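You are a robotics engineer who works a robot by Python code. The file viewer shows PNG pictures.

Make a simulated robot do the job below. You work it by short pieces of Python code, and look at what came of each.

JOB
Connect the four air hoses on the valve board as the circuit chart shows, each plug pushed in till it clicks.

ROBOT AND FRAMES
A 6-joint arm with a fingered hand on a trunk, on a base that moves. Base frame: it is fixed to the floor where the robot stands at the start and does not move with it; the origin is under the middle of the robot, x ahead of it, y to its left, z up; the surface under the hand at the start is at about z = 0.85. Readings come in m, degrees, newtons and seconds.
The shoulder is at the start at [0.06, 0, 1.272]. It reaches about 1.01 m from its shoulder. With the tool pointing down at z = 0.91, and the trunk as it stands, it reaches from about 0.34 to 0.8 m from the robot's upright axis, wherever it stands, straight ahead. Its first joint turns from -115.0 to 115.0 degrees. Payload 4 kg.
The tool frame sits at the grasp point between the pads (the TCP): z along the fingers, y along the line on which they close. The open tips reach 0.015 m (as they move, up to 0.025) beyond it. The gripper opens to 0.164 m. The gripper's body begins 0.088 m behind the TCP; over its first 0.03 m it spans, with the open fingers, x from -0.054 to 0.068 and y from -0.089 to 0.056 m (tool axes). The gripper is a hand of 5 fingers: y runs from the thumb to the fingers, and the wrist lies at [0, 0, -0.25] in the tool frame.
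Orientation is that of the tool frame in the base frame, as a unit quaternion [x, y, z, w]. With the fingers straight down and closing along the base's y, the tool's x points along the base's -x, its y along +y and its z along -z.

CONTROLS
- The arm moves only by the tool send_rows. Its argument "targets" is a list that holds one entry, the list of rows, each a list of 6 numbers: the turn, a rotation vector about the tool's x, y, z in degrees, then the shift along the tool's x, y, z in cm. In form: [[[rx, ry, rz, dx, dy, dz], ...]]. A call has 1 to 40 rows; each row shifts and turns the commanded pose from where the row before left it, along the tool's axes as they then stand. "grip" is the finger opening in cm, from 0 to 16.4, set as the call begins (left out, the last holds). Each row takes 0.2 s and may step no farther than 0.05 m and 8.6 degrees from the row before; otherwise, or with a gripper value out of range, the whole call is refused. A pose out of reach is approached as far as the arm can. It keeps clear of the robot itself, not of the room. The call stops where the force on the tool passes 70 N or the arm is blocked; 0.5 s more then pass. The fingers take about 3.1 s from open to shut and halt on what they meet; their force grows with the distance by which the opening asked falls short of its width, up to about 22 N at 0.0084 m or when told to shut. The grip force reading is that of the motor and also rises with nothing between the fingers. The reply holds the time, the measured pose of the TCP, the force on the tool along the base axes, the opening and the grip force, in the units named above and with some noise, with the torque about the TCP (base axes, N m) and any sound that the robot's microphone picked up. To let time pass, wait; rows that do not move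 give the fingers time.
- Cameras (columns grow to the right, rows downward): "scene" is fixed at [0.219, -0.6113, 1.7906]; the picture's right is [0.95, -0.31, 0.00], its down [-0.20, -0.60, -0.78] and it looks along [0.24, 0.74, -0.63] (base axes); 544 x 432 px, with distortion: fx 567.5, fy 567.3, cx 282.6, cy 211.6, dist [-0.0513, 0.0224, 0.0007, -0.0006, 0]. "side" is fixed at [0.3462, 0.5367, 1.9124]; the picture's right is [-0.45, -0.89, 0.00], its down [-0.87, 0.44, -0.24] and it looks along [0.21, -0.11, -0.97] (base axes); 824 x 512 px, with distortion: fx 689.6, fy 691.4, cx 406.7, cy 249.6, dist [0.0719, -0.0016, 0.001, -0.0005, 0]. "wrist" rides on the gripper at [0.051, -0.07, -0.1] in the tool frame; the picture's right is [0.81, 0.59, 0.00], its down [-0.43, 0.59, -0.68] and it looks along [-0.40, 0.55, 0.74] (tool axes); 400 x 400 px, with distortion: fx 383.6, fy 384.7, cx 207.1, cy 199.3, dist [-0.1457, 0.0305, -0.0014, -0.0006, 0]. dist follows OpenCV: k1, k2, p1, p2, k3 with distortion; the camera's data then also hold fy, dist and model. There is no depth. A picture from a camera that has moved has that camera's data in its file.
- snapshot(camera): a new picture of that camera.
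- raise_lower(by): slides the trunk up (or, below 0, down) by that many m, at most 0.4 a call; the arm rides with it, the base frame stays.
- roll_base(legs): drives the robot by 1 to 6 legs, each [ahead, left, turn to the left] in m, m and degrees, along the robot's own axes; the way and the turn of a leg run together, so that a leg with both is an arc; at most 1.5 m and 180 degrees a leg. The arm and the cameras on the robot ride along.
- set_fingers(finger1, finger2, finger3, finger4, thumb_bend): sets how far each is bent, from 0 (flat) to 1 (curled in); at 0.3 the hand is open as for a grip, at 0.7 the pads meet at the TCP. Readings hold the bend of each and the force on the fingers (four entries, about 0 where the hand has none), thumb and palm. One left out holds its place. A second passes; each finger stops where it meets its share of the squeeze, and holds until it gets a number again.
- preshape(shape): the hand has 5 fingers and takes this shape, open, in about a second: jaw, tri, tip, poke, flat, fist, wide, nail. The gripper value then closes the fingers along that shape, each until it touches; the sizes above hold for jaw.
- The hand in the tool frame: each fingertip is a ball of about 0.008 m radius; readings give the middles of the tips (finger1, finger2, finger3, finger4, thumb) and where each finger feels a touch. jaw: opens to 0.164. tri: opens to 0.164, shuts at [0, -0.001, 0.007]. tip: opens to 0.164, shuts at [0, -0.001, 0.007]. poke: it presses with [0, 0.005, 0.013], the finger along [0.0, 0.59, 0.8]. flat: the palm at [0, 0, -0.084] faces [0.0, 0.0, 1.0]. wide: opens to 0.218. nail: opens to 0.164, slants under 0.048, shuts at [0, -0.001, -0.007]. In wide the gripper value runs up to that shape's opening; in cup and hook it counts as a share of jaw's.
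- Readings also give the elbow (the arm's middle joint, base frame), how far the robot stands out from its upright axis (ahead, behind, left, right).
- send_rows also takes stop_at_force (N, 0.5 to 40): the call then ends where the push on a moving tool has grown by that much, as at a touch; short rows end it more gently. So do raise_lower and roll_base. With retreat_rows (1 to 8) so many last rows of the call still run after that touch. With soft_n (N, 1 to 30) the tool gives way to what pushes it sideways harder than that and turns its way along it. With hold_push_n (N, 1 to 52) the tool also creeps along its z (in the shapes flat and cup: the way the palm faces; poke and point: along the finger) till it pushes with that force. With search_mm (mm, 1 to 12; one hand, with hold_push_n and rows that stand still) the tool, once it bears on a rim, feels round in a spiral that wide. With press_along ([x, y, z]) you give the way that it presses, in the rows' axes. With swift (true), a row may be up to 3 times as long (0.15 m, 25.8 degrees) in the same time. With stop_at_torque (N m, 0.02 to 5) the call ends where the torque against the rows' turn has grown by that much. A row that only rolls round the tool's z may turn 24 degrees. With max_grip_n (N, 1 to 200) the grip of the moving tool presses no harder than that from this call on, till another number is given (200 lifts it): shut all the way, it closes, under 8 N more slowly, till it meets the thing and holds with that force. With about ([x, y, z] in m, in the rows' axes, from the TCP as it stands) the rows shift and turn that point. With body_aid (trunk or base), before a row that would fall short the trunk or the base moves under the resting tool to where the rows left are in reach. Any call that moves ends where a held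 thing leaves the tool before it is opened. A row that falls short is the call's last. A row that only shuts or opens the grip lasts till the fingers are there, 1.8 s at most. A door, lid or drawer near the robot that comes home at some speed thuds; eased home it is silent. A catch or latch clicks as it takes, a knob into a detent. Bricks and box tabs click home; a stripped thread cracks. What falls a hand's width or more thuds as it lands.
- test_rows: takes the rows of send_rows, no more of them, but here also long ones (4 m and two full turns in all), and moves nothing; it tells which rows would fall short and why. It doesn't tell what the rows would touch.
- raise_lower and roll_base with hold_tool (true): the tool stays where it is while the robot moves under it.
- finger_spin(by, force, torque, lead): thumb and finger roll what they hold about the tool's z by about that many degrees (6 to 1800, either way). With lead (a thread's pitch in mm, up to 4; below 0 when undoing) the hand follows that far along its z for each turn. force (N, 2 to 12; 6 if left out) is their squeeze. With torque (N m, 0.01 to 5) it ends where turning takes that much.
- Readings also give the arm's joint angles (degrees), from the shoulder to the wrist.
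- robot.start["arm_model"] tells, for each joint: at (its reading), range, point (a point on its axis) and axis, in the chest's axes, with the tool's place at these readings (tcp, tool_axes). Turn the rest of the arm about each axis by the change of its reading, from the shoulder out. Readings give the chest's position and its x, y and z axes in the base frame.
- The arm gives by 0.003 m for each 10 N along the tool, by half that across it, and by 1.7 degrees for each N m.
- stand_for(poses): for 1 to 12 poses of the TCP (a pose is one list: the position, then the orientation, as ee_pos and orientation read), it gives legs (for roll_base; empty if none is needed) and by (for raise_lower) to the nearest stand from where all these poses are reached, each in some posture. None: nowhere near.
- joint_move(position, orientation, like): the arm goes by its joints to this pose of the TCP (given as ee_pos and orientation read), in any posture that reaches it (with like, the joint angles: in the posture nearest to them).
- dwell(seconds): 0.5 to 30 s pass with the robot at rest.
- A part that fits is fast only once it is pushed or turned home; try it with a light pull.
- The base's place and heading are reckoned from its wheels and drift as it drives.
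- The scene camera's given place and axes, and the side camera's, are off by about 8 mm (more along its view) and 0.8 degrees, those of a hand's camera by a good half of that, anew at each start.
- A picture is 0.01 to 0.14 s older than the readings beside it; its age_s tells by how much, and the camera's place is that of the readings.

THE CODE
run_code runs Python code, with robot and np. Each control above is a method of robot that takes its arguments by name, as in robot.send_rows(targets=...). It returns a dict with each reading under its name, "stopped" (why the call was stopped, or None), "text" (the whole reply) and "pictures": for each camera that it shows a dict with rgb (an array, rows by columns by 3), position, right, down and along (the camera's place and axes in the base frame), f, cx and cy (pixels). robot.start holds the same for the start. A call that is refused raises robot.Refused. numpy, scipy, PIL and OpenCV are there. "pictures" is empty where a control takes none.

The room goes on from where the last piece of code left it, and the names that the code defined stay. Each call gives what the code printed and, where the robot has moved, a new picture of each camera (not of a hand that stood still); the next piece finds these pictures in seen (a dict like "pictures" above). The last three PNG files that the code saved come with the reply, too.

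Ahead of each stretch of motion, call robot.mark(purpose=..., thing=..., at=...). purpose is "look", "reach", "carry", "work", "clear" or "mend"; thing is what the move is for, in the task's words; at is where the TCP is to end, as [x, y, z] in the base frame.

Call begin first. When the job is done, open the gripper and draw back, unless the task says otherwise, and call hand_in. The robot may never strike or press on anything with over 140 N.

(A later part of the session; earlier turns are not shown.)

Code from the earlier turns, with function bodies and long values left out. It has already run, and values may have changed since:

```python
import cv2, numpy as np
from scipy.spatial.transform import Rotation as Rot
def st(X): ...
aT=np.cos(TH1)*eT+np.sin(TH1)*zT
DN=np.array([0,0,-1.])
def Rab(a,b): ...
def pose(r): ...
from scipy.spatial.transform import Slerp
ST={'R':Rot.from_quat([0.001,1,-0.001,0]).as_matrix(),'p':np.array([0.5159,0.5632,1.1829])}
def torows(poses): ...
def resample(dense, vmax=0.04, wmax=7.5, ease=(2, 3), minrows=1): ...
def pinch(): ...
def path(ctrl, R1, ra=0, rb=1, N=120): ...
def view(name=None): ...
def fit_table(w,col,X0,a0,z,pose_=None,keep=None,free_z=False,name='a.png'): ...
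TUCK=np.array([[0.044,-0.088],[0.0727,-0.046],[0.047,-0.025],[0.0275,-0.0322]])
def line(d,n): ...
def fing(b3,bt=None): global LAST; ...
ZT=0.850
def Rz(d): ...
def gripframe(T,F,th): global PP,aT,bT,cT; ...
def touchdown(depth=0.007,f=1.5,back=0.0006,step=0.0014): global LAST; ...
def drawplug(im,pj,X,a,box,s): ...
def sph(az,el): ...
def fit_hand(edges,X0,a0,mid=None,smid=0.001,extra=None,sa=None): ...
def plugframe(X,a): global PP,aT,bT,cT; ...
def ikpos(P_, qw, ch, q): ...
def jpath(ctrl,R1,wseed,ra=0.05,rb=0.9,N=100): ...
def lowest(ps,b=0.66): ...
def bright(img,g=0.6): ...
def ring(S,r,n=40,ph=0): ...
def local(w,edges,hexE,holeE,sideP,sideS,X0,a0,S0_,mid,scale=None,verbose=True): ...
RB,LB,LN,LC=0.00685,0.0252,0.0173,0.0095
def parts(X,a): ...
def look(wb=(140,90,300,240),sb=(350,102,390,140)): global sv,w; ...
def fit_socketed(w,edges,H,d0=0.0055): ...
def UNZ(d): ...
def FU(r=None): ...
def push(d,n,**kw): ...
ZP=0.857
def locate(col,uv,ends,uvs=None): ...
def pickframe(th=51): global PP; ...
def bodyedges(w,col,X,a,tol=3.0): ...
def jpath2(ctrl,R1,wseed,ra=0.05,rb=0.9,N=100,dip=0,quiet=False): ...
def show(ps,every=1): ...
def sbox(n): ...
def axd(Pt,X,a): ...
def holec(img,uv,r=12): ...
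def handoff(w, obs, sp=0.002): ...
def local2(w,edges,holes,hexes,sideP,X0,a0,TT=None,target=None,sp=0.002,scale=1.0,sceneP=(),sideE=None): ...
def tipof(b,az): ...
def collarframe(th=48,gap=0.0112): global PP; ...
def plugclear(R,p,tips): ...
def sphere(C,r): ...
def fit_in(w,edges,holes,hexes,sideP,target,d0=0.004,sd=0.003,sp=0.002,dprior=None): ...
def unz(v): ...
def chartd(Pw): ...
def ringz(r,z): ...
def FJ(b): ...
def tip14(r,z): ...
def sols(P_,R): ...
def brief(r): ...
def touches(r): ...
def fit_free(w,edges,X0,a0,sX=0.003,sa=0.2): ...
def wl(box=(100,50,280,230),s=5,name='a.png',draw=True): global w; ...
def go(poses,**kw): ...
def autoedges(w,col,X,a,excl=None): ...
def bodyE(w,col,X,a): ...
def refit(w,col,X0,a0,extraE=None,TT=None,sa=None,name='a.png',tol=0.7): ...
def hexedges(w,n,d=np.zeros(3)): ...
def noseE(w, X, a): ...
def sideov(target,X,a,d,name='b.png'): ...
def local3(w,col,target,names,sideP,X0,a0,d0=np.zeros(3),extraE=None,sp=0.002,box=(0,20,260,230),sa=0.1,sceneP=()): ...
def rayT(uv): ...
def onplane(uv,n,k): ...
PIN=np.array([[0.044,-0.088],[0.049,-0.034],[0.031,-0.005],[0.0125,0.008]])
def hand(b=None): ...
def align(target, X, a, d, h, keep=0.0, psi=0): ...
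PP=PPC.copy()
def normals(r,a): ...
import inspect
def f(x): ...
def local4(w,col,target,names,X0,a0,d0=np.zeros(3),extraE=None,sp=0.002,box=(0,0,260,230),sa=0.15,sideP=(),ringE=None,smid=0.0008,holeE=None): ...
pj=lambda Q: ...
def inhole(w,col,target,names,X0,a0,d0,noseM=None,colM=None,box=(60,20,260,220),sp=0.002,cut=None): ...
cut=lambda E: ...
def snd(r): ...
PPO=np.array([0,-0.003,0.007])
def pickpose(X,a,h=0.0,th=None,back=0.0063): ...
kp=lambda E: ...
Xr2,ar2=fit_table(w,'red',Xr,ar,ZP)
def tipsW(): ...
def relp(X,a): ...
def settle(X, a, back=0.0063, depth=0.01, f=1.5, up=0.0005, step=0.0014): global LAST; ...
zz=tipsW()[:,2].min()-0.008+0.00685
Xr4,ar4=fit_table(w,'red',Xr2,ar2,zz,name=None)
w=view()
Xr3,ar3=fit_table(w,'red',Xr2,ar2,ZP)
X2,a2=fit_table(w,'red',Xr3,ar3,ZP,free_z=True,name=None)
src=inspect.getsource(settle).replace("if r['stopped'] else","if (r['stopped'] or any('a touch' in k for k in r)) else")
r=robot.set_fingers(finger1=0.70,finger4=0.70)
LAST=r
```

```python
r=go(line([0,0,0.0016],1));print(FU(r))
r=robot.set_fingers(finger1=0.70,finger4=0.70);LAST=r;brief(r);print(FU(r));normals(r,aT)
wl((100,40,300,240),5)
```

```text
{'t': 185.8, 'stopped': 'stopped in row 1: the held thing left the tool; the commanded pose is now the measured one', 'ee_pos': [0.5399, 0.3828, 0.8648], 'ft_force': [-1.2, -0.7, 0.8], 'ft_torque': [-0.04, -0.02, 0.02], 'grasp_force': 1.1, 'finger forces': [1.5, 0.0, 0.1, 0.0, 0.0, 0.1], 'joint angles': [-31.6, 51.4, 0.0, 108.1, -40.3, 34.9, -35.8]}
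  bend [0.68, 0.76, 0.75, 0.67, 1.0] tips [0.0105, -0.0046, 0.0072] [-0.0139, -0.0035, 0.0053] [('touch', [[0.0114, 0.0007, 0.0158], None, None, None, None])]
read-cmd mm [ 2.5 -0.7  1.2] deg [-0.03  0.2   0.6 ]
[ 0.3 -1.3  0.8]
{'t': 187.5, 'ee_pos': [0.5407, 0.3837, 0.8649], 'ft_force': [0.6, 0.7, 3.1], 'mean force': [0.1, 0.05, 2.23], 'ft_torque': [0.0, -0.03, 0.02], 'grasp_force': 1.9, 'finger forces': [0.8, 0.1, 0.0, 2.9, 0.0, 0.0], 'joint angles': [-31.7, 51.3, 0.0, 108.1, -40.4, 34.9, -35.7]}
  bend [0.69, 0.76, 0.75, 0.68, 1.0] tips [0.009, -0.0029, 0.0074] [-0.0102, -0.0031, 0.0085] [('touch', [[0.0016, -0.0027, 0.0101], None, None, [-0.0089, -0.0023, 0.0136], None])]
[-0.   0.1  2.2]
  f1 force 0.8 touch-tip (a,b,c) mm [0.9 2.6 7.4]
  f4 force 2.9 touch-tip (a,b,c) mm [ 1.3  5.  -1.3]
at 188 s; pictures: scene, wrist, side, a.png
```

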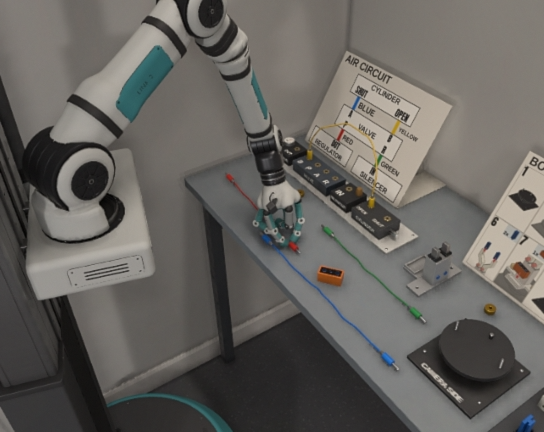

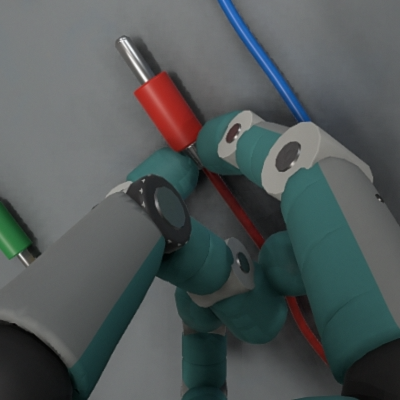

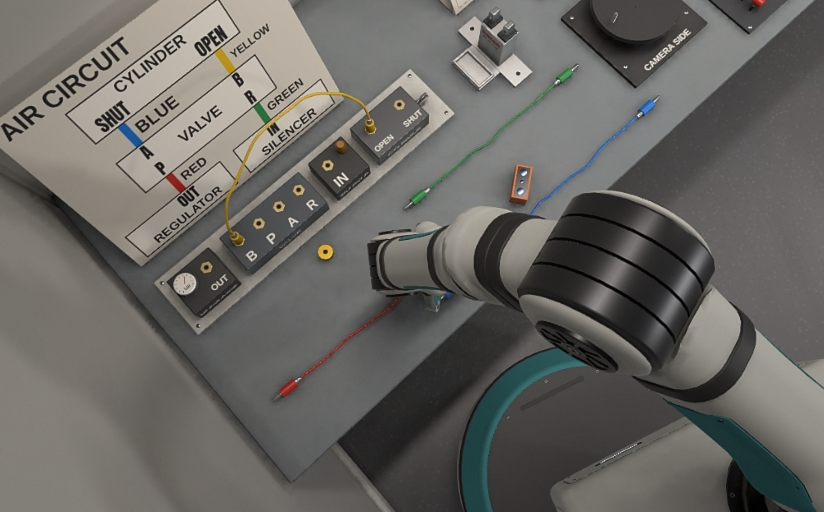

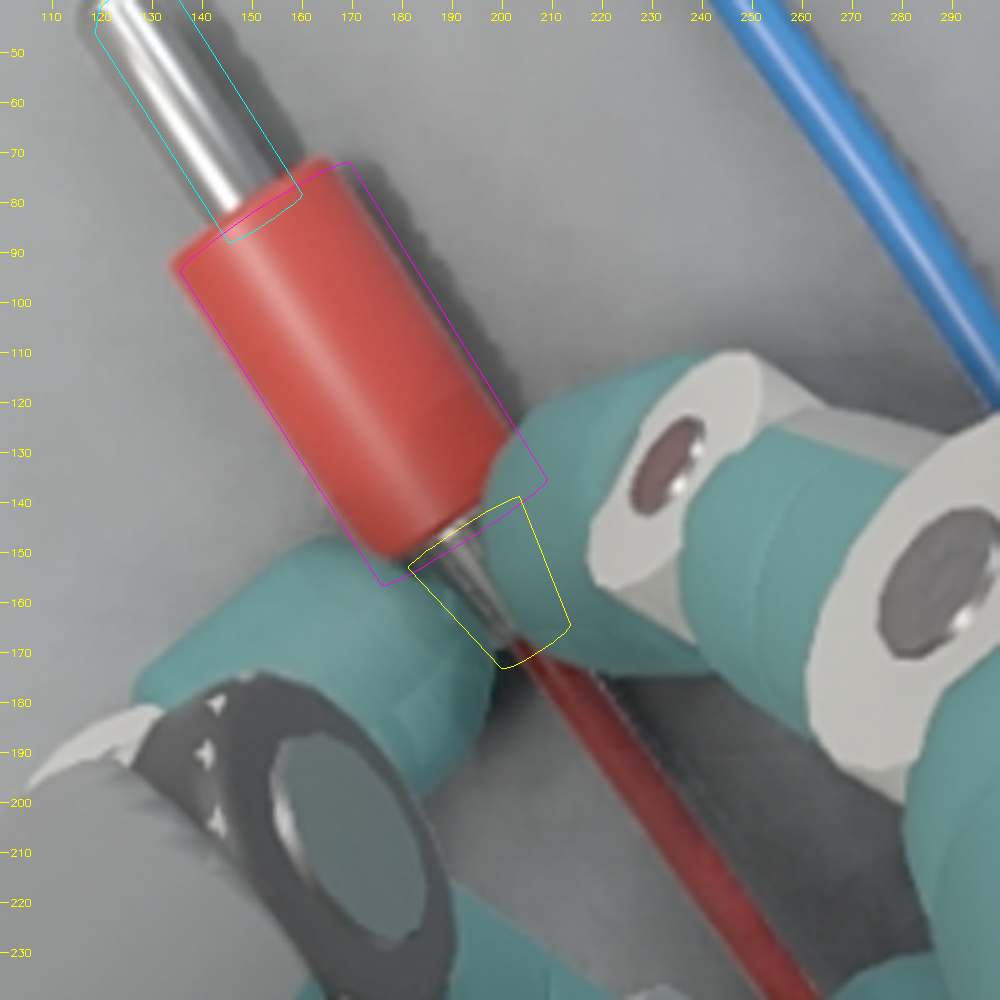

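```python
r=go(line([0,0,0.0004],1),max_grip_n=13);print(FU(r));normals(r,aT)
r=robot.set_fingers(finger1=0.8,finger4=0.8);LAST=r;brief(r);print(FU(r));normals(r,aT)
wl((100,40,300,240),5)
```

```text
{'t': 188.4, 'ee_pos': [0.5395, 0.3826, 0.8671], 'ft_force': [0.5, 0.4, 1.7], 'ft_torque': [-0.01, 0.0, 0.0], 'grasp_force': 2.4, 'finger forces': [1.4, 0.1, 0.0, 2.4, 0.0, 0.0], 'joint angles': [-31.7, 51.1, 0.0, 108.3, -40.4, 34.9, -35.7]}
  bend [0.7, 0.76, 0.75, 0.67, 1.0] tips [0.0072, -0.0017, 0.0062] [-0.0102, -0.0031, 0.0085] [('touch', [[0.0015, -0.001, 0.0111], None, None, [-0.0058, -0.0031, 0.0119], None])]
read-cmd mm [-0.4 -0.2  1.9] deg [ 0.02 -0.13 -0.09]
[-0.2  0.6  1.7]
  f1 force 1.4 touch-tip (a,b,c) mm [1.3 4.8 5.7]
  f4 force 2.4 touch-tip (a,b,c) mm [ 1.3  3.1 -4.4]
{'t': 189.3, 'ee_pos': [0.5395, 0.3826, 0.867], 'ft_force': [0.7, -0.6, 1.7], 'mean force': [0.6, 0.24, 0.81], 'ft_torque': [0.0, -0.02, 0.01], 'grasp_force': 3.5, 'finger forces': [2.8, 0.0, 0.0, 3.2, 0.0, 0.0], 'joint angles': [-31.7, 51.2, 0.0, 108.2, -40.3, 34.9, -35.8]}
  bend [0.7, 0.76, 0.75, 0.68, 1.0] tips [0.0072, -0.0017, 0.0062] [-0.0086, -0.0023, 0.008] [('touch', [[0.0014, -0.0009, 0.01], None, None, [-0.0035, -0.0029, 0.0118], None])]
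[-0.1  0.6  0.8]
  f1 force 2.8 touch-tip (a,b,c) mm [0.7 3.8 5.8]
  f4 force 3.2 touch-tip (a,b,c) mm [ 2.   3.3 -5.1]
at 189 s; pictures: scene, wrist, side, a.png
```

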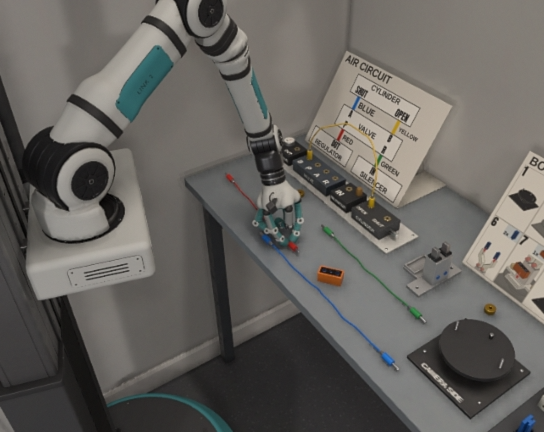

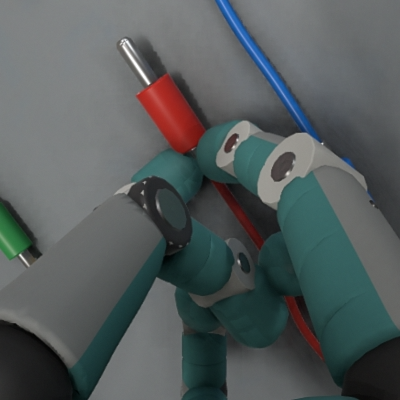

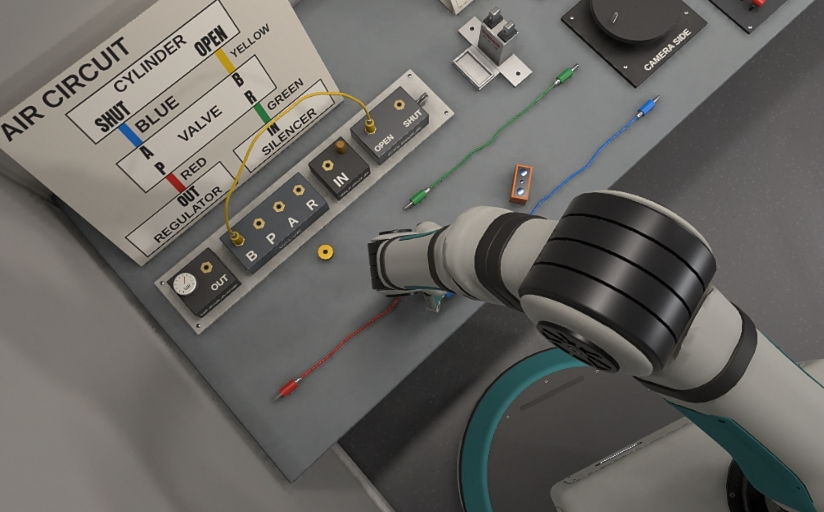

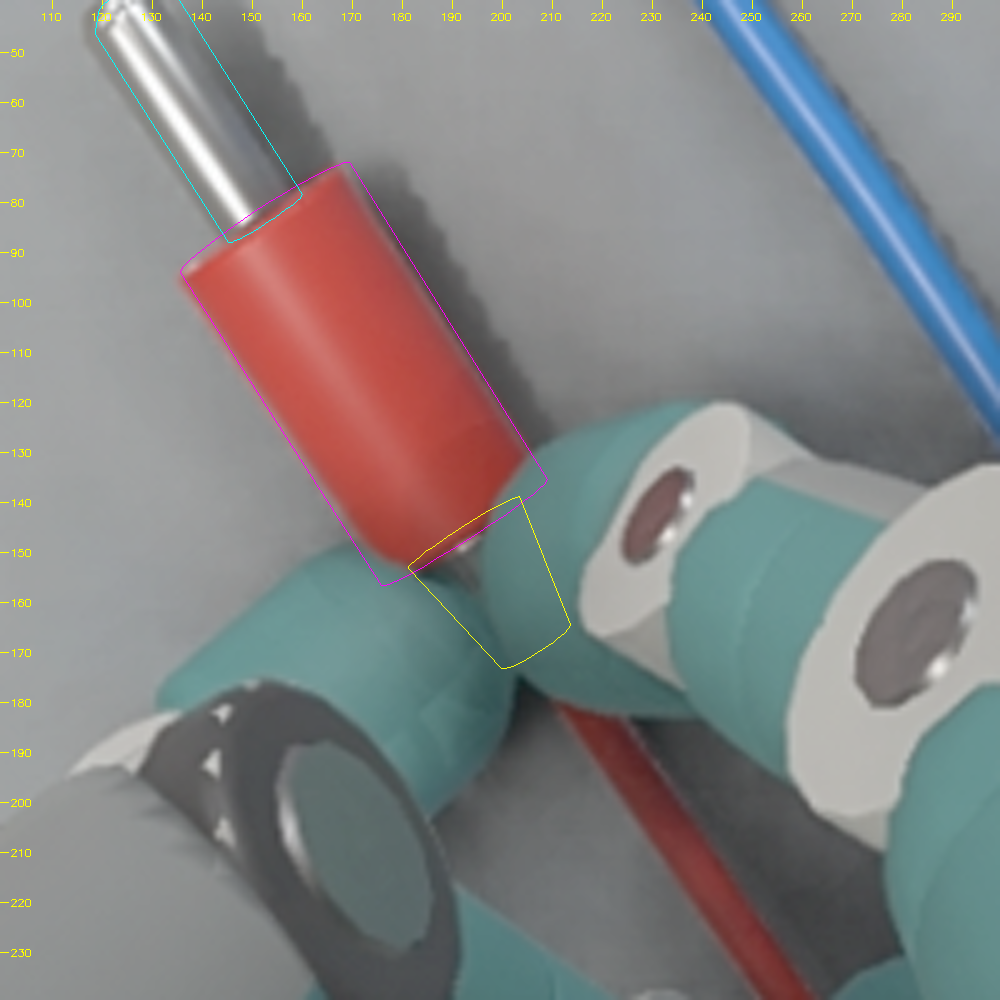

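```python
robot.mark(purpose='mend',thing='red hose plug (right end): grip lower on the collar',at=(ST['p']+[0,0,-0.006]).round(4).tolist())
r=robot.set_fingers(finger1=0.652,finger4=0.652);LAST=r;brief(r);print(FU(r))
w=view();X2,a2=fit_table(w,'red',Xr3,ar3,ZP,free_z=True,name=None);relp(X2,a2)
Xr4,ar4=fit_table(w,'red',Xr3,ar3,X2[2]+0.0025);relp(Xr4,ar4);print(Xr4[2])
print(PIN,FJ(0.65),FJ(0.69),TUCK)
```

```text
{'t': 190.6, 'ee_pos': [0.5395, 0.3826, 0.8667], 'ft_force': [0.3, -0.4, 1.0], 'mean force': [-0.08, -0.04, 0.28], 'ft_torque': [0.02, -0.02, 0.0], 'grasp_force': 0.1, 'finger forces': [0.0, 0.0, 0.0, 0.0, 0.1, 0.0], 'joint angles': [-31.6, 51.2, 0.0, 108.2, -40.3, 34.9, -35.8]}
  bend [0.66, 0.76, 0.75, 0.65, 1.0] tips [0.0151, -0.0048, 0.007] [-0.0153, -0.0046, 0.0082] []
[ 0.  -0.1  0.3]
fit [0.547  0.3581 0.8562] head -77.3 res 0.18 126
f1 behind ledge 5.7 side -16.5 z 10.7
f4 behind ledge 5.9 side 13.9 z 9.4
PP behind ledge 7.6 side -1.4 z 9.9
fit [0.5462 0.358  0.8587] head -77.3 res 0.45 126
f1 behind ledge 5.6 side -15.7 z 10.7
f4 behind ledge 5.8 side 14.7 z 9.4
PP behind ledge 7.5 side -0.6 z 9.9
0.8586591116225065
[[ 0.044  -0.088 ]
 [ 0.049  -0.034 ]
 [ 0.031  -0.005 ]
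 [ 0.0125  0.008 ]] [[ 0.044  -0.088 ]
 [ 0.0521 -0.0346]
 [ 0.0349 -0.0055]
 [ 0.0172  0.0069]] [[ 0.044  -0.088 ]
 [ 0.0495 -0.0343]
 [ 0.0294 -0.0071]
 [ 0.0103  0.0027]] [[ 0.044  -0.088 ]
 [ 0.0727 -0.046 ]
 [ 0.047  -0.025 ]
 [ 0.0275 -0.0322]]
at 191 s; pictures: scene, wrist, side, a.png
```

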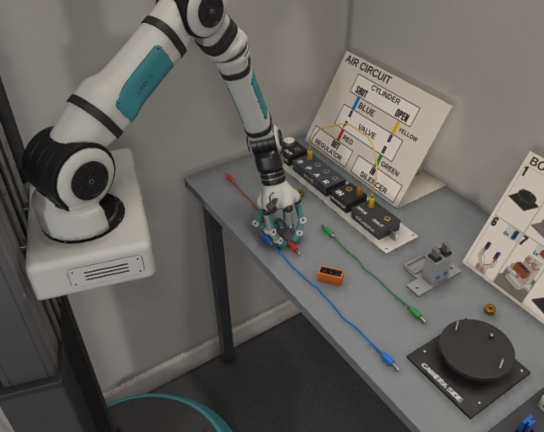

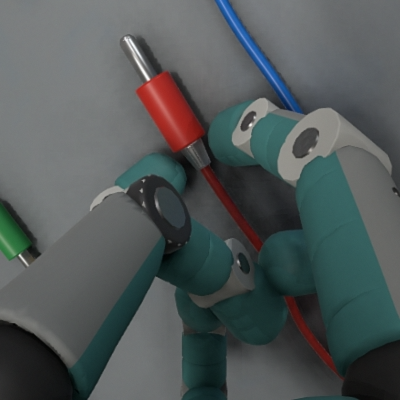

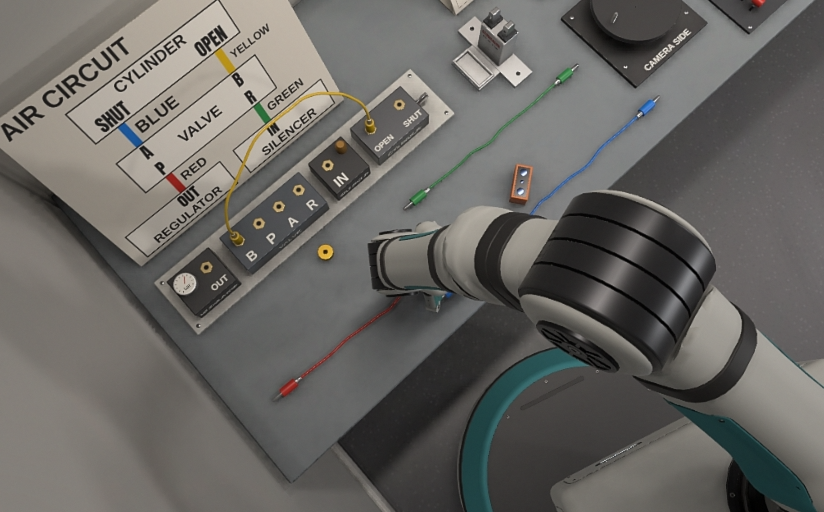

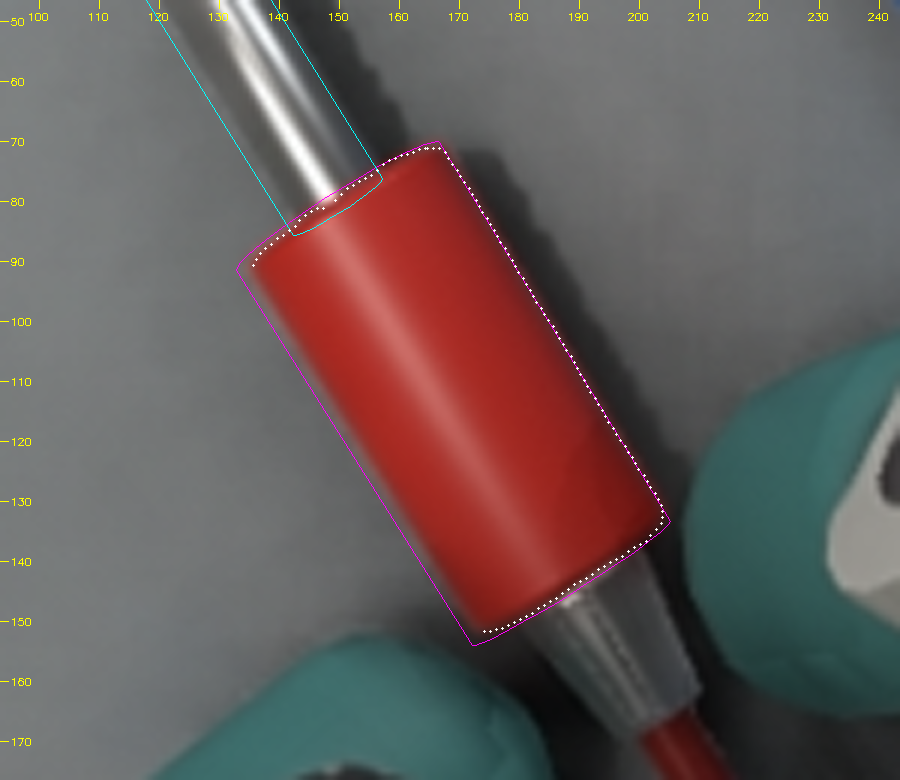

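```python
X2,a2=fit_table(w,'red',Xr4,ar4,ZP,free_z=True,name=None);Xr4,ar4=fit_table(w,'red',Xr4,ar4,X2[2]+0.0025,name=None);relp(Xr4,ar4)
PPC=np.array([0,-0.0027,0.0025])
pc=ST['p']+ST['R']@PPC;cc=np.cross([0,0,1],ar4)
fw=(Xr4-pc)@ar4-LB/2-0.0065;sdw=(Xr4-pc)@cc;print(fw,sdw)
p0=ST['p'].copy();R0=ST['R'].copy();dxy=ar4*fw+cc*sdw
ps=[(R0,p0+dxy*0.8+[0,0,-0.001]),(R0,p0+dxy+[0,0,-0.003]),(R0,p0+dxy+[0,0,-0.005]),(R0,p0+dxy+[0,0,-0.0065])];ps+=[ps[-1]]*2
r=go(ps,max_grip_n=22);print(FU(r));normals(r,aT)
w=view();X2,a2=fit_table(w,'red',Xr4,ar4,ZP,free_z=True,name=None);Xr5,ar5=fit_table(w,'red',Xr4,ar4,X2[2]+0.0025);relp(Xr5,ar5);print(Xr5[2])
```

```text
fit [0.5474 0.3581 0.8545] head -77.4 res 0.43 187
fit [0.5464 0.358  0.857 ] head -77.3 res 0.63 187
f1 behind ledge 5.6 side -15.9 z 10.7
f4 behind ledge 5.9 side 14.5 z 9.4
PP behind ledge 7.5 side -0.9 z 9.9
0.0030786639841968435 0.0008838976827980769
{'t': 191.9, 'ee_pos': [0.5418, 0.3812, 0.8635], 'ft_force': [-2.5, 1.6, 13.4], 'mean force': [-2.15, 1.84, 12.85], 'ft_torque': [-0.06, 0.0, -0.01], 'grasp_force': 6.4, 'finger forces': [7.1, 0.0, 0.0, 6.3, 0.0, 0.0], 'joint angles': [-31.3, 51.8, 0.0, 107.7, -40.7, 34.9, -35.8]}
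  bend [0.65, 0.76, 0.75, 0.65, 1.0] tips [0.0162, -0.0058, 0.0063] [-0.0171, -0.0055, 0.0072] [('touch', [[0.0161, -0.0003, 0.0164], None, None, [-0.0172, -0.0008, 0.0154], None])]
read-cmd mm [0.4 1.2 4.8] deg [-0.11 -0.01 -0.  ]
[-2.4 -1.5 12.8]
  f1 force 7.1 touch-tip (a,b,c) mm [-1.1 11.4  0.1]
  f4 force 6.3 touch-tip (a,b,c) mm [-1.1  9.4  0.1]
fit [0.5474 0.3573 0.8507] head -77.4 res 0.39 190
fit [0.5465 0.3571 0.8532] head -77.4 res 0.63 190
f1 behind ledge 2.8 side -16.0 z 5.2
f4 behind ledge 3.3 side 17.3 z 4.2
PP behind ledge 5.4 side 0.2 z 3.4
0.8531511405652819
at 192 s; pictures: scene, wrist, side, a.png
```

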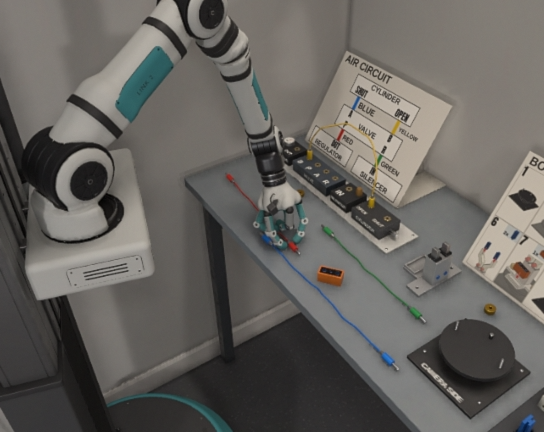

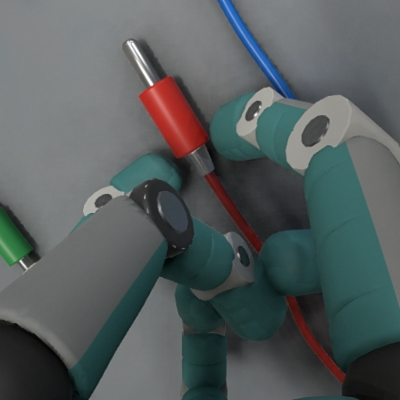

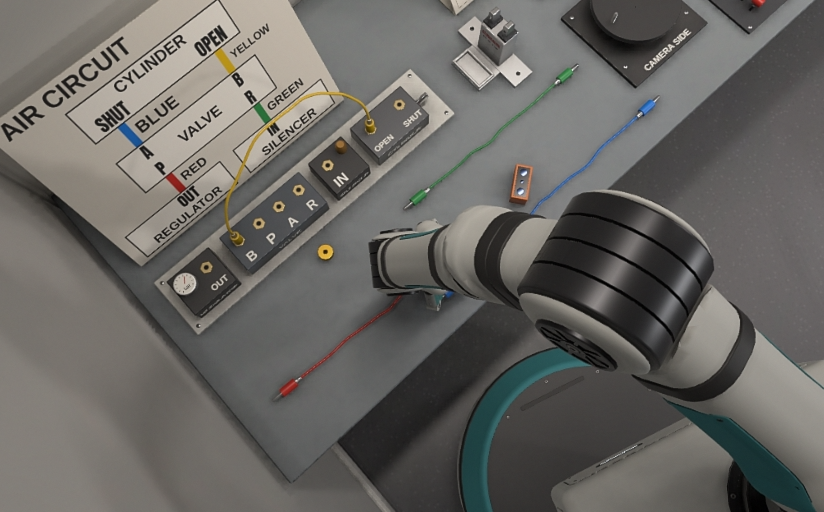

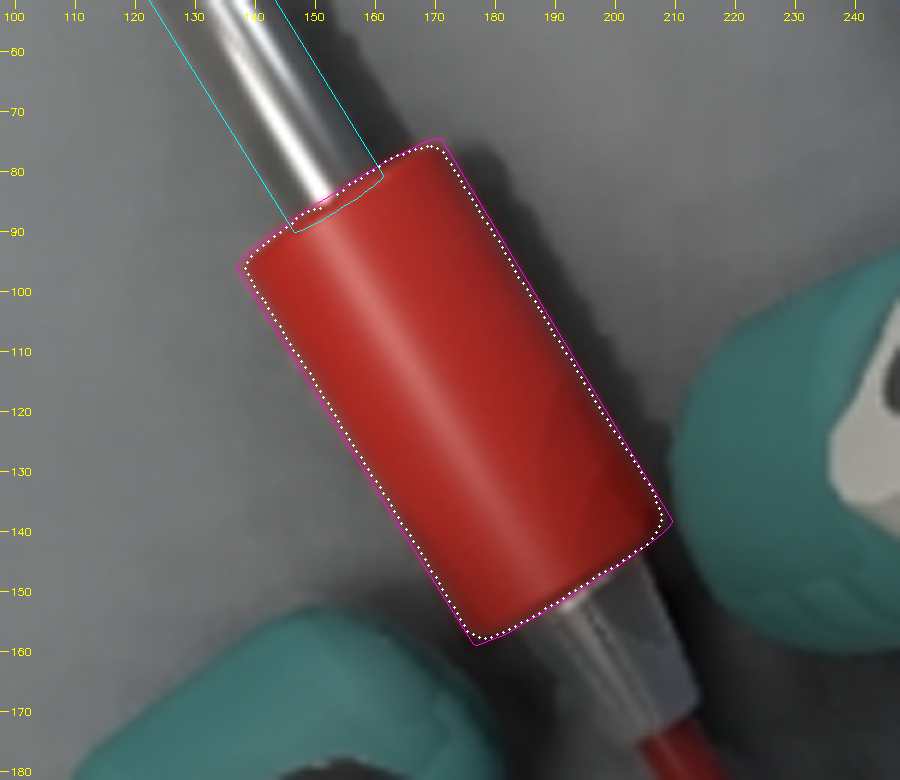

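```python
PPC=np.array([0,-0.0027,0.004])
def pickpose(X,a,h=0.0,th=2,back=0.0063):
    plugframe(PPO,sph(np.radians(-90),np.radians(th)))
    a=np.array([a[0],a[1],0]);a/=np.linalg.norm(a);P_=X-a*(LB/2+back);P_[2]=ZT+0.008+h
    return P_,Rab(a,DN)
P1,R1=pickpose(Xr4.copy(),ar4,0.005);print(sols(P1,R1),st(pinch()),pinch()[2],P1)
ps=resample(path([pinch()+[0,0,0.010],P1+[0,0,0.002],P1],R1,ra=0.15,rb=0.95),vmax=0.005,wmax=6,ease=(1,1));show(ps)
robot.mark(purpose='mend',thing='red hose plug (right end): grip with the hand upright',at=ps[-1][1].round(4).tolist())
r=go(ps);print(FU(r))
def fitplug(col,X,a,keep=None):
    global w
    w=view();X,a=fit_table(w,col,X,a,ZP,name=None,keep=keep);X2,a2=fit_table(w,col,X,a,ZP,free_z=True,name=None,keep=keep);X,a=fit_table(w,col,X,a,X2[2]+0.0025,keep=keep);relp(X,a);print('plug z',X[2].round(4));return X,a
Xr5,ar5=fitplug('red',Xr4,ar4)
```

```text
[[-20, 47, 113, -6, 21, -77]] [[ 0.2966 -0.2334]] 0.8534268169574025 [0.5423 0.3764 0.863 ]
0 [ 0.296 -0.233] 0.856 a [ 0.93 -0.04  0.36] z [ 0.39 -0.02 -0.92] -0.001 [-31.  52. 107. -41.  35. -36.]
1 [ 0.296 -0.233] 0.86 a [ 0.95 -0.05  0.31] z [ 0.34 -0.02 -0.94] 0.003 [-30.  51. 109. -38.  32. -39.]
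2 [ 0.296 -0.233] 0.862 a [ 0.97 -0.05  0.22] z [ 0.25 -0.01 -0.97] 0.006 [-27.  49. 110. -32.  28. -47.]
3 [ 0.295 -0.233] 0.864 a [ 0.99 -0.06  0.13] z [ 0.17 -0.01 -0.99] 0.007 [-25.  48. 112. -23.  24. -57.]
4 [ 0.295 -0.233] 0.864 a [ 1.   -0.06  0.04] z [ 0.07 -0.   -1.  ] 0.007 [-22.  47. 113. -12.  22. -70.]
5 [ 0.295 -0.233] 0.863 a [ 1.   -0.06  0.  ] z [ 0.03 -0.   -1.  ] 0.006 [-21.  47. 113.  -6.  21. -77.]
{'t': 193.2, 'stopped': 'stopped in row 5: the held thing left the tool; the commanded pose is now the measured one', 'ee_pos': [0.5421, 0.3802, 0.8681], 'ft_force': [0.5, 0.1, -0.9], 'ft_torque': [-0.01, -0.03, 0.03], 'grasp_force': 0.1, 'finger forces': [0.1, 0.1, 0.0, 0.0, 0.0, 0.1], 'joint angles': [-27.2, 48.7, 0.0, 110.8, -31.7, 27.8, -47.1]}
  bend [0.65, 0.76, 0.75, 0.65, 1.0] tips [0.0173, -0.0055, 0.0068] [-0.0174, -0.0053, 0.0069] []
read-cmd mm [0.7 0.2 2.4] deg [ 4.15  1.2  -0.24]
[ 0.   0.5 -0.9]
fit [0.5478 0.3582 0.857 ] head -77.2 res 0.41 184
fit [0.5483 0.3586 0.8554] head -77.4 res 0.27 184
fit [0.5475 0.358  0.8579] head -76.9 res 0.56 184
f1 behind ledge 3.1 side -17.5 z 13.0
f4 behind ledge 3.4 side 17.2 z 12.7
PP behind ledge 5.5 side -0.2 z 12.1
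plug z 0.8579
at 193 s; pictures: scene, wrist, side, a.png
```

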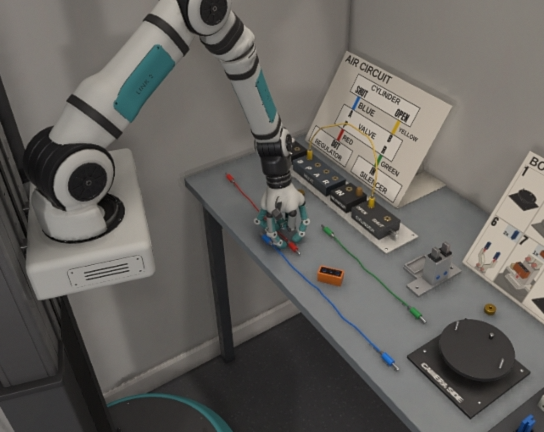

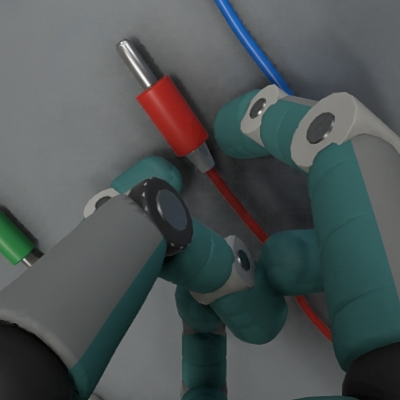

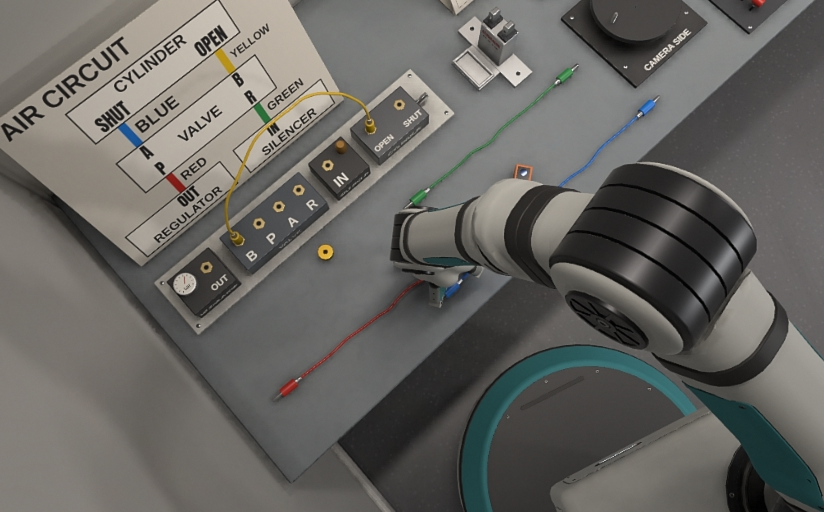

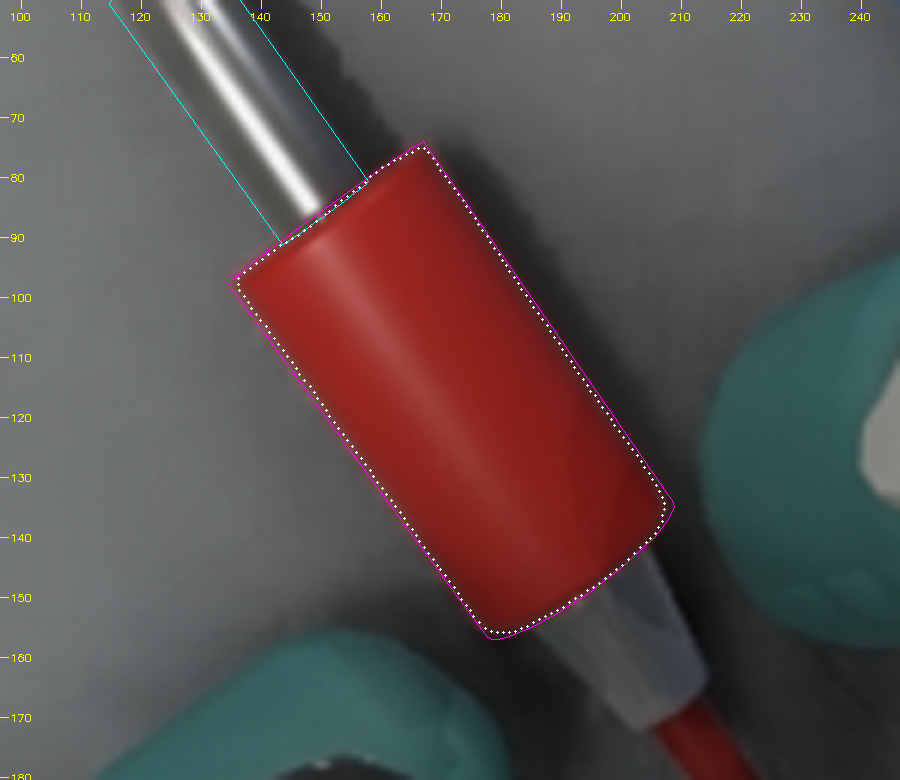

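```python
P1,R1=pickpose(Xr5.copy(),ar5,0.004)
ps=resample(path([P1+[0,0,0.001],P1],R1),vmax=0.005,wmax=6,ease=(1,1));show(ps)
r=go(ps);print(FU(r))
Xr6,ar6=fitplug('red',Xr5,ar5)
```

```text
0 [ 0.296 -0.233] 0.862 a [ 0.98 -0.05  0.19] z [ 0.22 -0.02 -0.98] 0.006 [-26.  49. 111. -29.  27. -51.]
1 [ 0.295 -0.232] 0.863 a [ 0.99 -0.05  0.11] z [ 0.15 -0.01 -0.99] 0.006 [-24.  48. 112. -21.  24. -60.]
2 [ 0.295 -0.232] 0.862 a [ 1.   -0.06  0.04] z [ 0.07 -0.01 -1.  ] 0.006 [-22.  47. 113. -11.  21. -71.]
3 [ 0.295 -0.232] 0.862 a [ 1.   -0.06 -0.  ] z [ 0.03 -0.   -1.  ] 0.005 [-20.  47. 113.  -6.  21. -77.]
{'t': 194.4, 'ee_pos': [0.5428, 0.379, 0.8696], 'ft_force': [-0.4, 0.4, -0.6], 'ft_torque': [0.02, 0.02, 0.0], 'grasp_force': 0.0, 'finger forces': [0.0, 0.0, 0.0, 0.1, 0.0, 0.1], 'joint angles': [-20.5, 46.5, 0.0, 113.5, -5.5, 19.8, -77.8]}
  bend [0.65, 0.76, 0.75, 0.65, 1.0] tips [0.0173, -0.0055, 0.0068] [-0.0174, -0.0053, 0.0069] []
read-cmd mm [ 0.3 -0.6  0.7] deg [ 0.18 -0.21  0.24]
[-0.5 -0.3 -0.6]
fit [0.547  0.3588 0.857 ] head -77.5 res 0.58 174
fit [0.5477 0.3599 0.8546] head -77.5 res 0.2 174
fit [0.5469 0.3587 0.8571] head -77.5 res 0.61 174
f1 behind ledge 2.9 side -17.1 z 12.3
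f4 behind ledge 3.4 side 17.6 z 12.2
PP behind ledge 5.5 side 0.2 z 12.0
plug z 0.8571
at 194 s; pictures: scene, wrist, side, a.png
```

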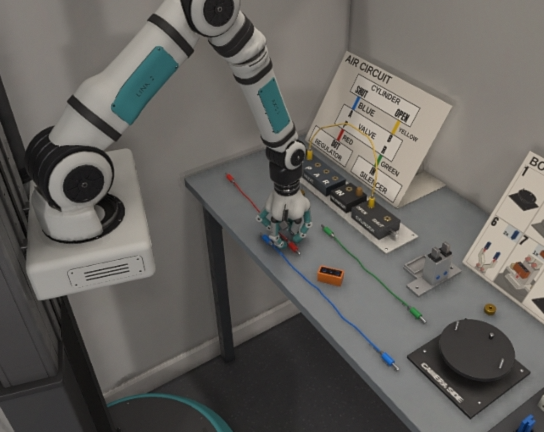

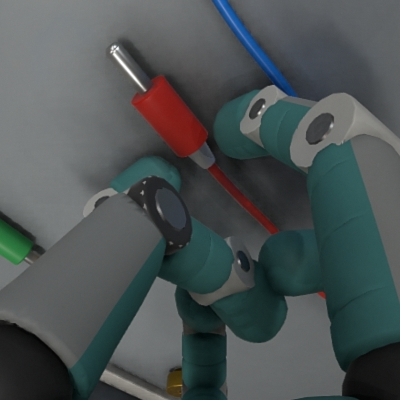

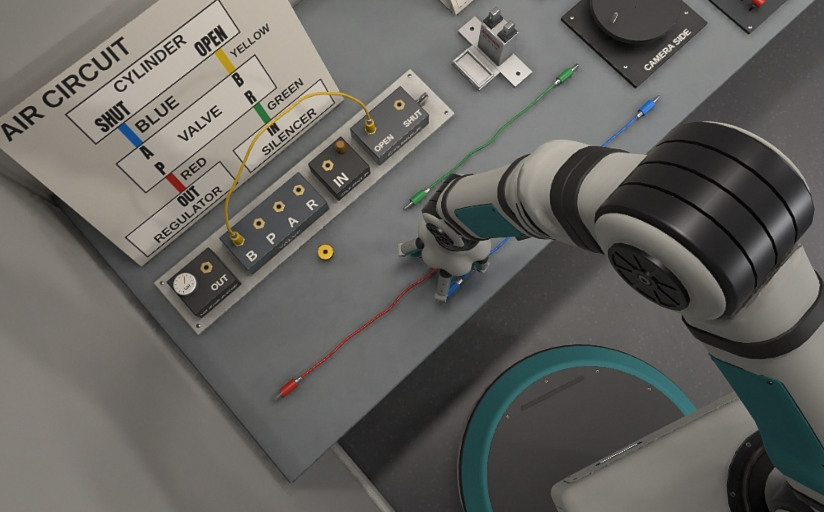

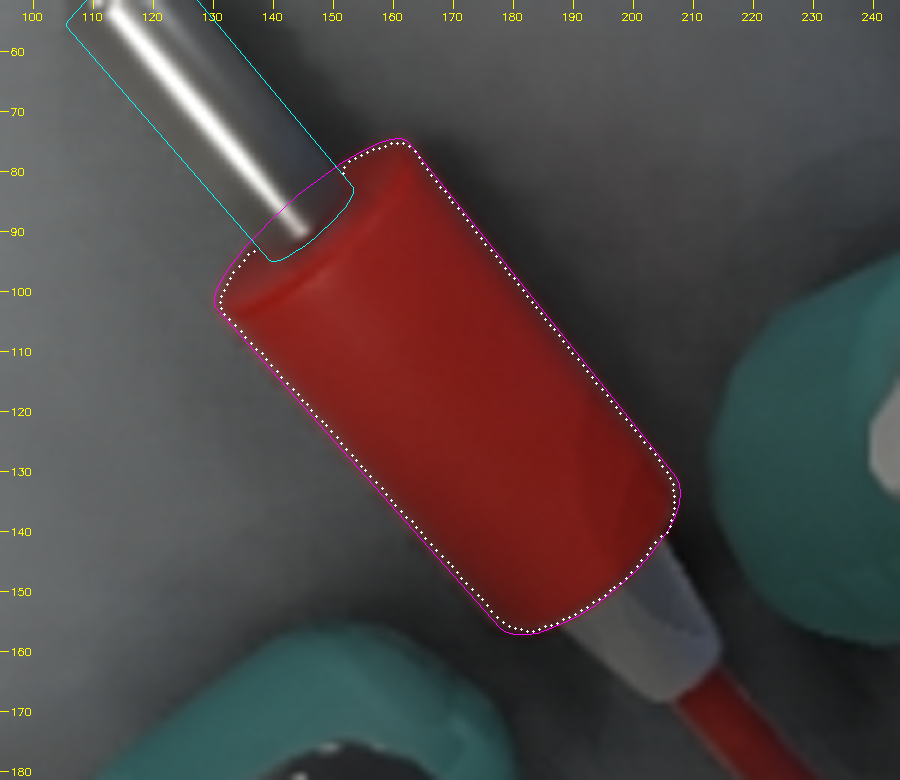

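```python
p0=ST['p'].copy();R0=ST['R'].copy();dxy=-ar6*0.0007
ps=[(R0,p0+dxy+[0,0,-0.0025]),(R0,p0+dxy+[0,0,-0.0043]),(R0,p0+dxy+[0,0,-0.0055])];ps+=[ps[-1]]*2
r=go(ps);print(FU(r));normals(r,aT)
Xr7,ar7=fitplug('red',Xr6,ar6)
```

```text
{'t': 195.7, 'ee_pos': [0.5426, 0.3792, 0.8658], 'ft_force': [-0.7, -0.4, 7.3], 'mean force': [-0.22, -0.14, 5.84], 'ft_torque': [-0.03, 0.09, -0.01], 'grasp_force': 4.0, 'finger forces': [5.7, 0.0, 0.0, 1.8, 0.0, 0.0], 'joint angles': [-20.5, 47.0, 0.0, 113.2, -5.5, 19.7, -77.7]}
  bend [0.65, 0.76, 0.75, 0.65, 1.0] tips [0.0172, -0.0056, 0.0075] [-0.0159, -0.0061, 0.0068] [('touch', [[0.0165, -0.0007, 0.016], None, None, [-0.0163, -0.0029, 0.0167], None])]
read-cmd mm [ 0.3 -1.1  2.4] deg [ 0.18 -0.21  0.24]
[ 0.1 -0.3  5.8]
  f1 force 5.7 touch-tip (a,b,c) mm [-4.6  8.7  0.7]
  f4 force 1.8 touch-tip (a,b,c) mm [-2.9 10.   0.4]
fit [0.5465 0.3578 0.857 ] head -77.4 res 1.06 180
fit [0.5478 0.3602 0.8525] head -77.6 res 0.21 180
fit [0.5471 0.359  0.855 ] head -77.5 res 0.63 180
f1 behind ledge 3.2 side -17.2 z 6.1
f4 behind ledge 3.1 side 15.9 z 6.8
PP behind ledge 6.0 side 0.0 z 6.5
plug z 0.855
at 196 s; pictures: scene, wrist, side, a.png
```

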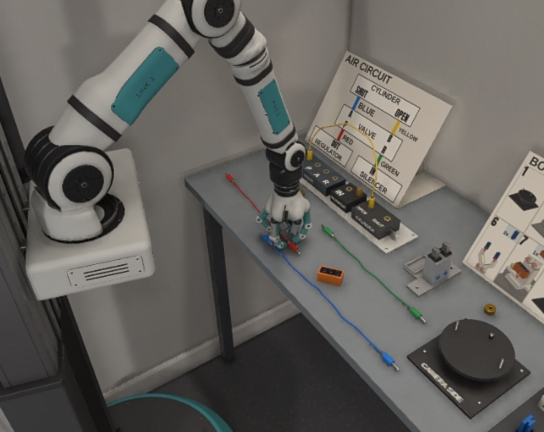

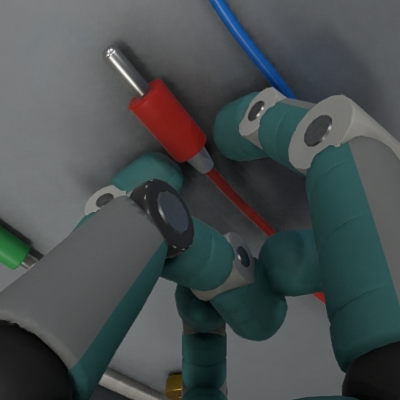

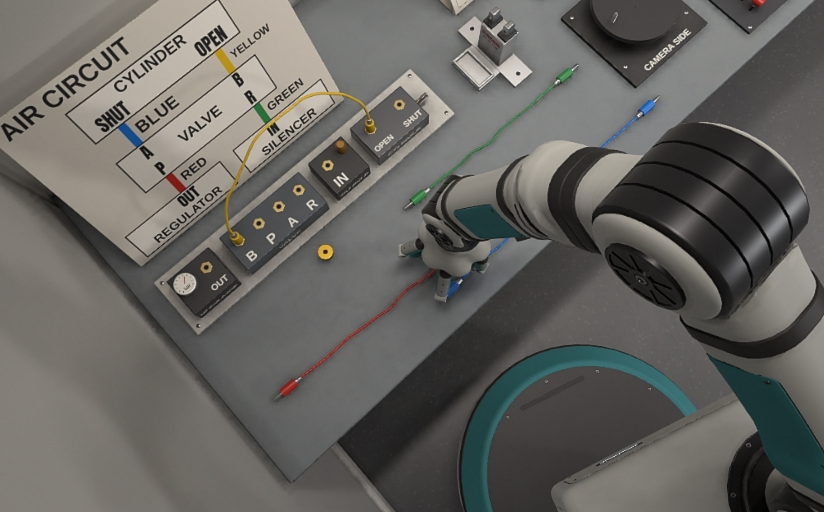

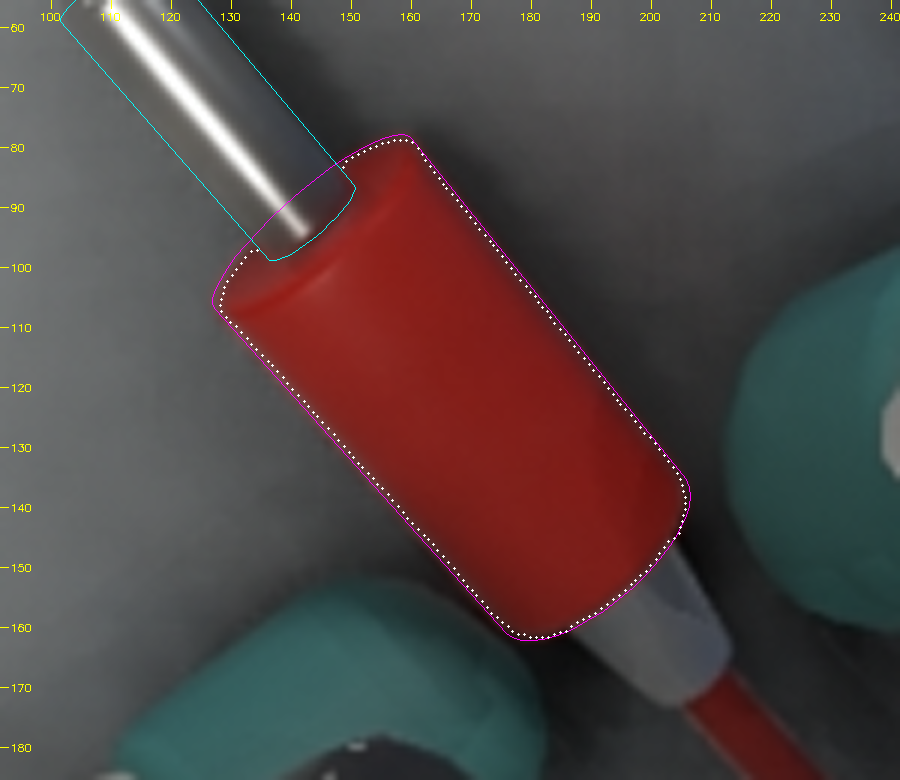

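```python
P_=pinch();xw=ST['R'][:,0];axr=np.cross(xw,[0,0,1]);axr/=np.linalg.norm(axr)
R1=Rot.from_rotvec(axr*np.radians(1.0)).as_matrix()@ST['R'];print((R1[:,0]-xw).round(4))
ps=[(R1,P_+[0,0,0.0003]-R1@PP)]*3
r=go(ps);print(FU(r));normals(r,aT)
if r['finger forces'][0]<4.6:
    r=robot.set_fingers(finger1=0.76,finger4=0.76);LAST=r;brief(r);print(FU(r));normals(r,aT)
HA=ST['R'].T@ar7;HX=ST['R'].T@(Xr7-ST['p']);wl((90,40,290,240),5)
```

```text
[0.0001 0.     0.0175]
{'t': 196.8, 'ee_pos': [0.542, 0.3807, 0.865], 'ft_force': [-1.0, 0.0, 6.3], 'mean force': [0.12, -0.24, 3.82], 'ft_torque': [0.02, 0.09, 0.01], 'grasp_force': 3.2, 'finger forces': [4.6, 0.1, 0.0, 1.9, 0.0, 0.0], 'joint angles': [-20.3, 47.3, 0.0, 112.6, -3.9, 20.9, -79.1]}
  bend [0.64, 0.76, 0.75, 0.65, 1.0] tips [0.0186, -0.0063, 0.0071] [-0.0181, -0.0041, 0.006] [('touch', [[0.0187, -0.001, 0.0165], None, None, [-0.0172, 0.0004, 0.0154], None])]
read-cmd mm [-0.4  0.4  1.3] deg [ 0.51 -0.14 -0.12]
[0.3 0.  3.8]
  f1 force 4.6 touch-tip (a,b,c) mm [-5.   9.6 -0.1]
  f4 force 1.9 touch-tip (a,b,c) mm [-4.2  9.6 -0.9]
at 197 s; pictures: scene, wrist, side, a.png
```

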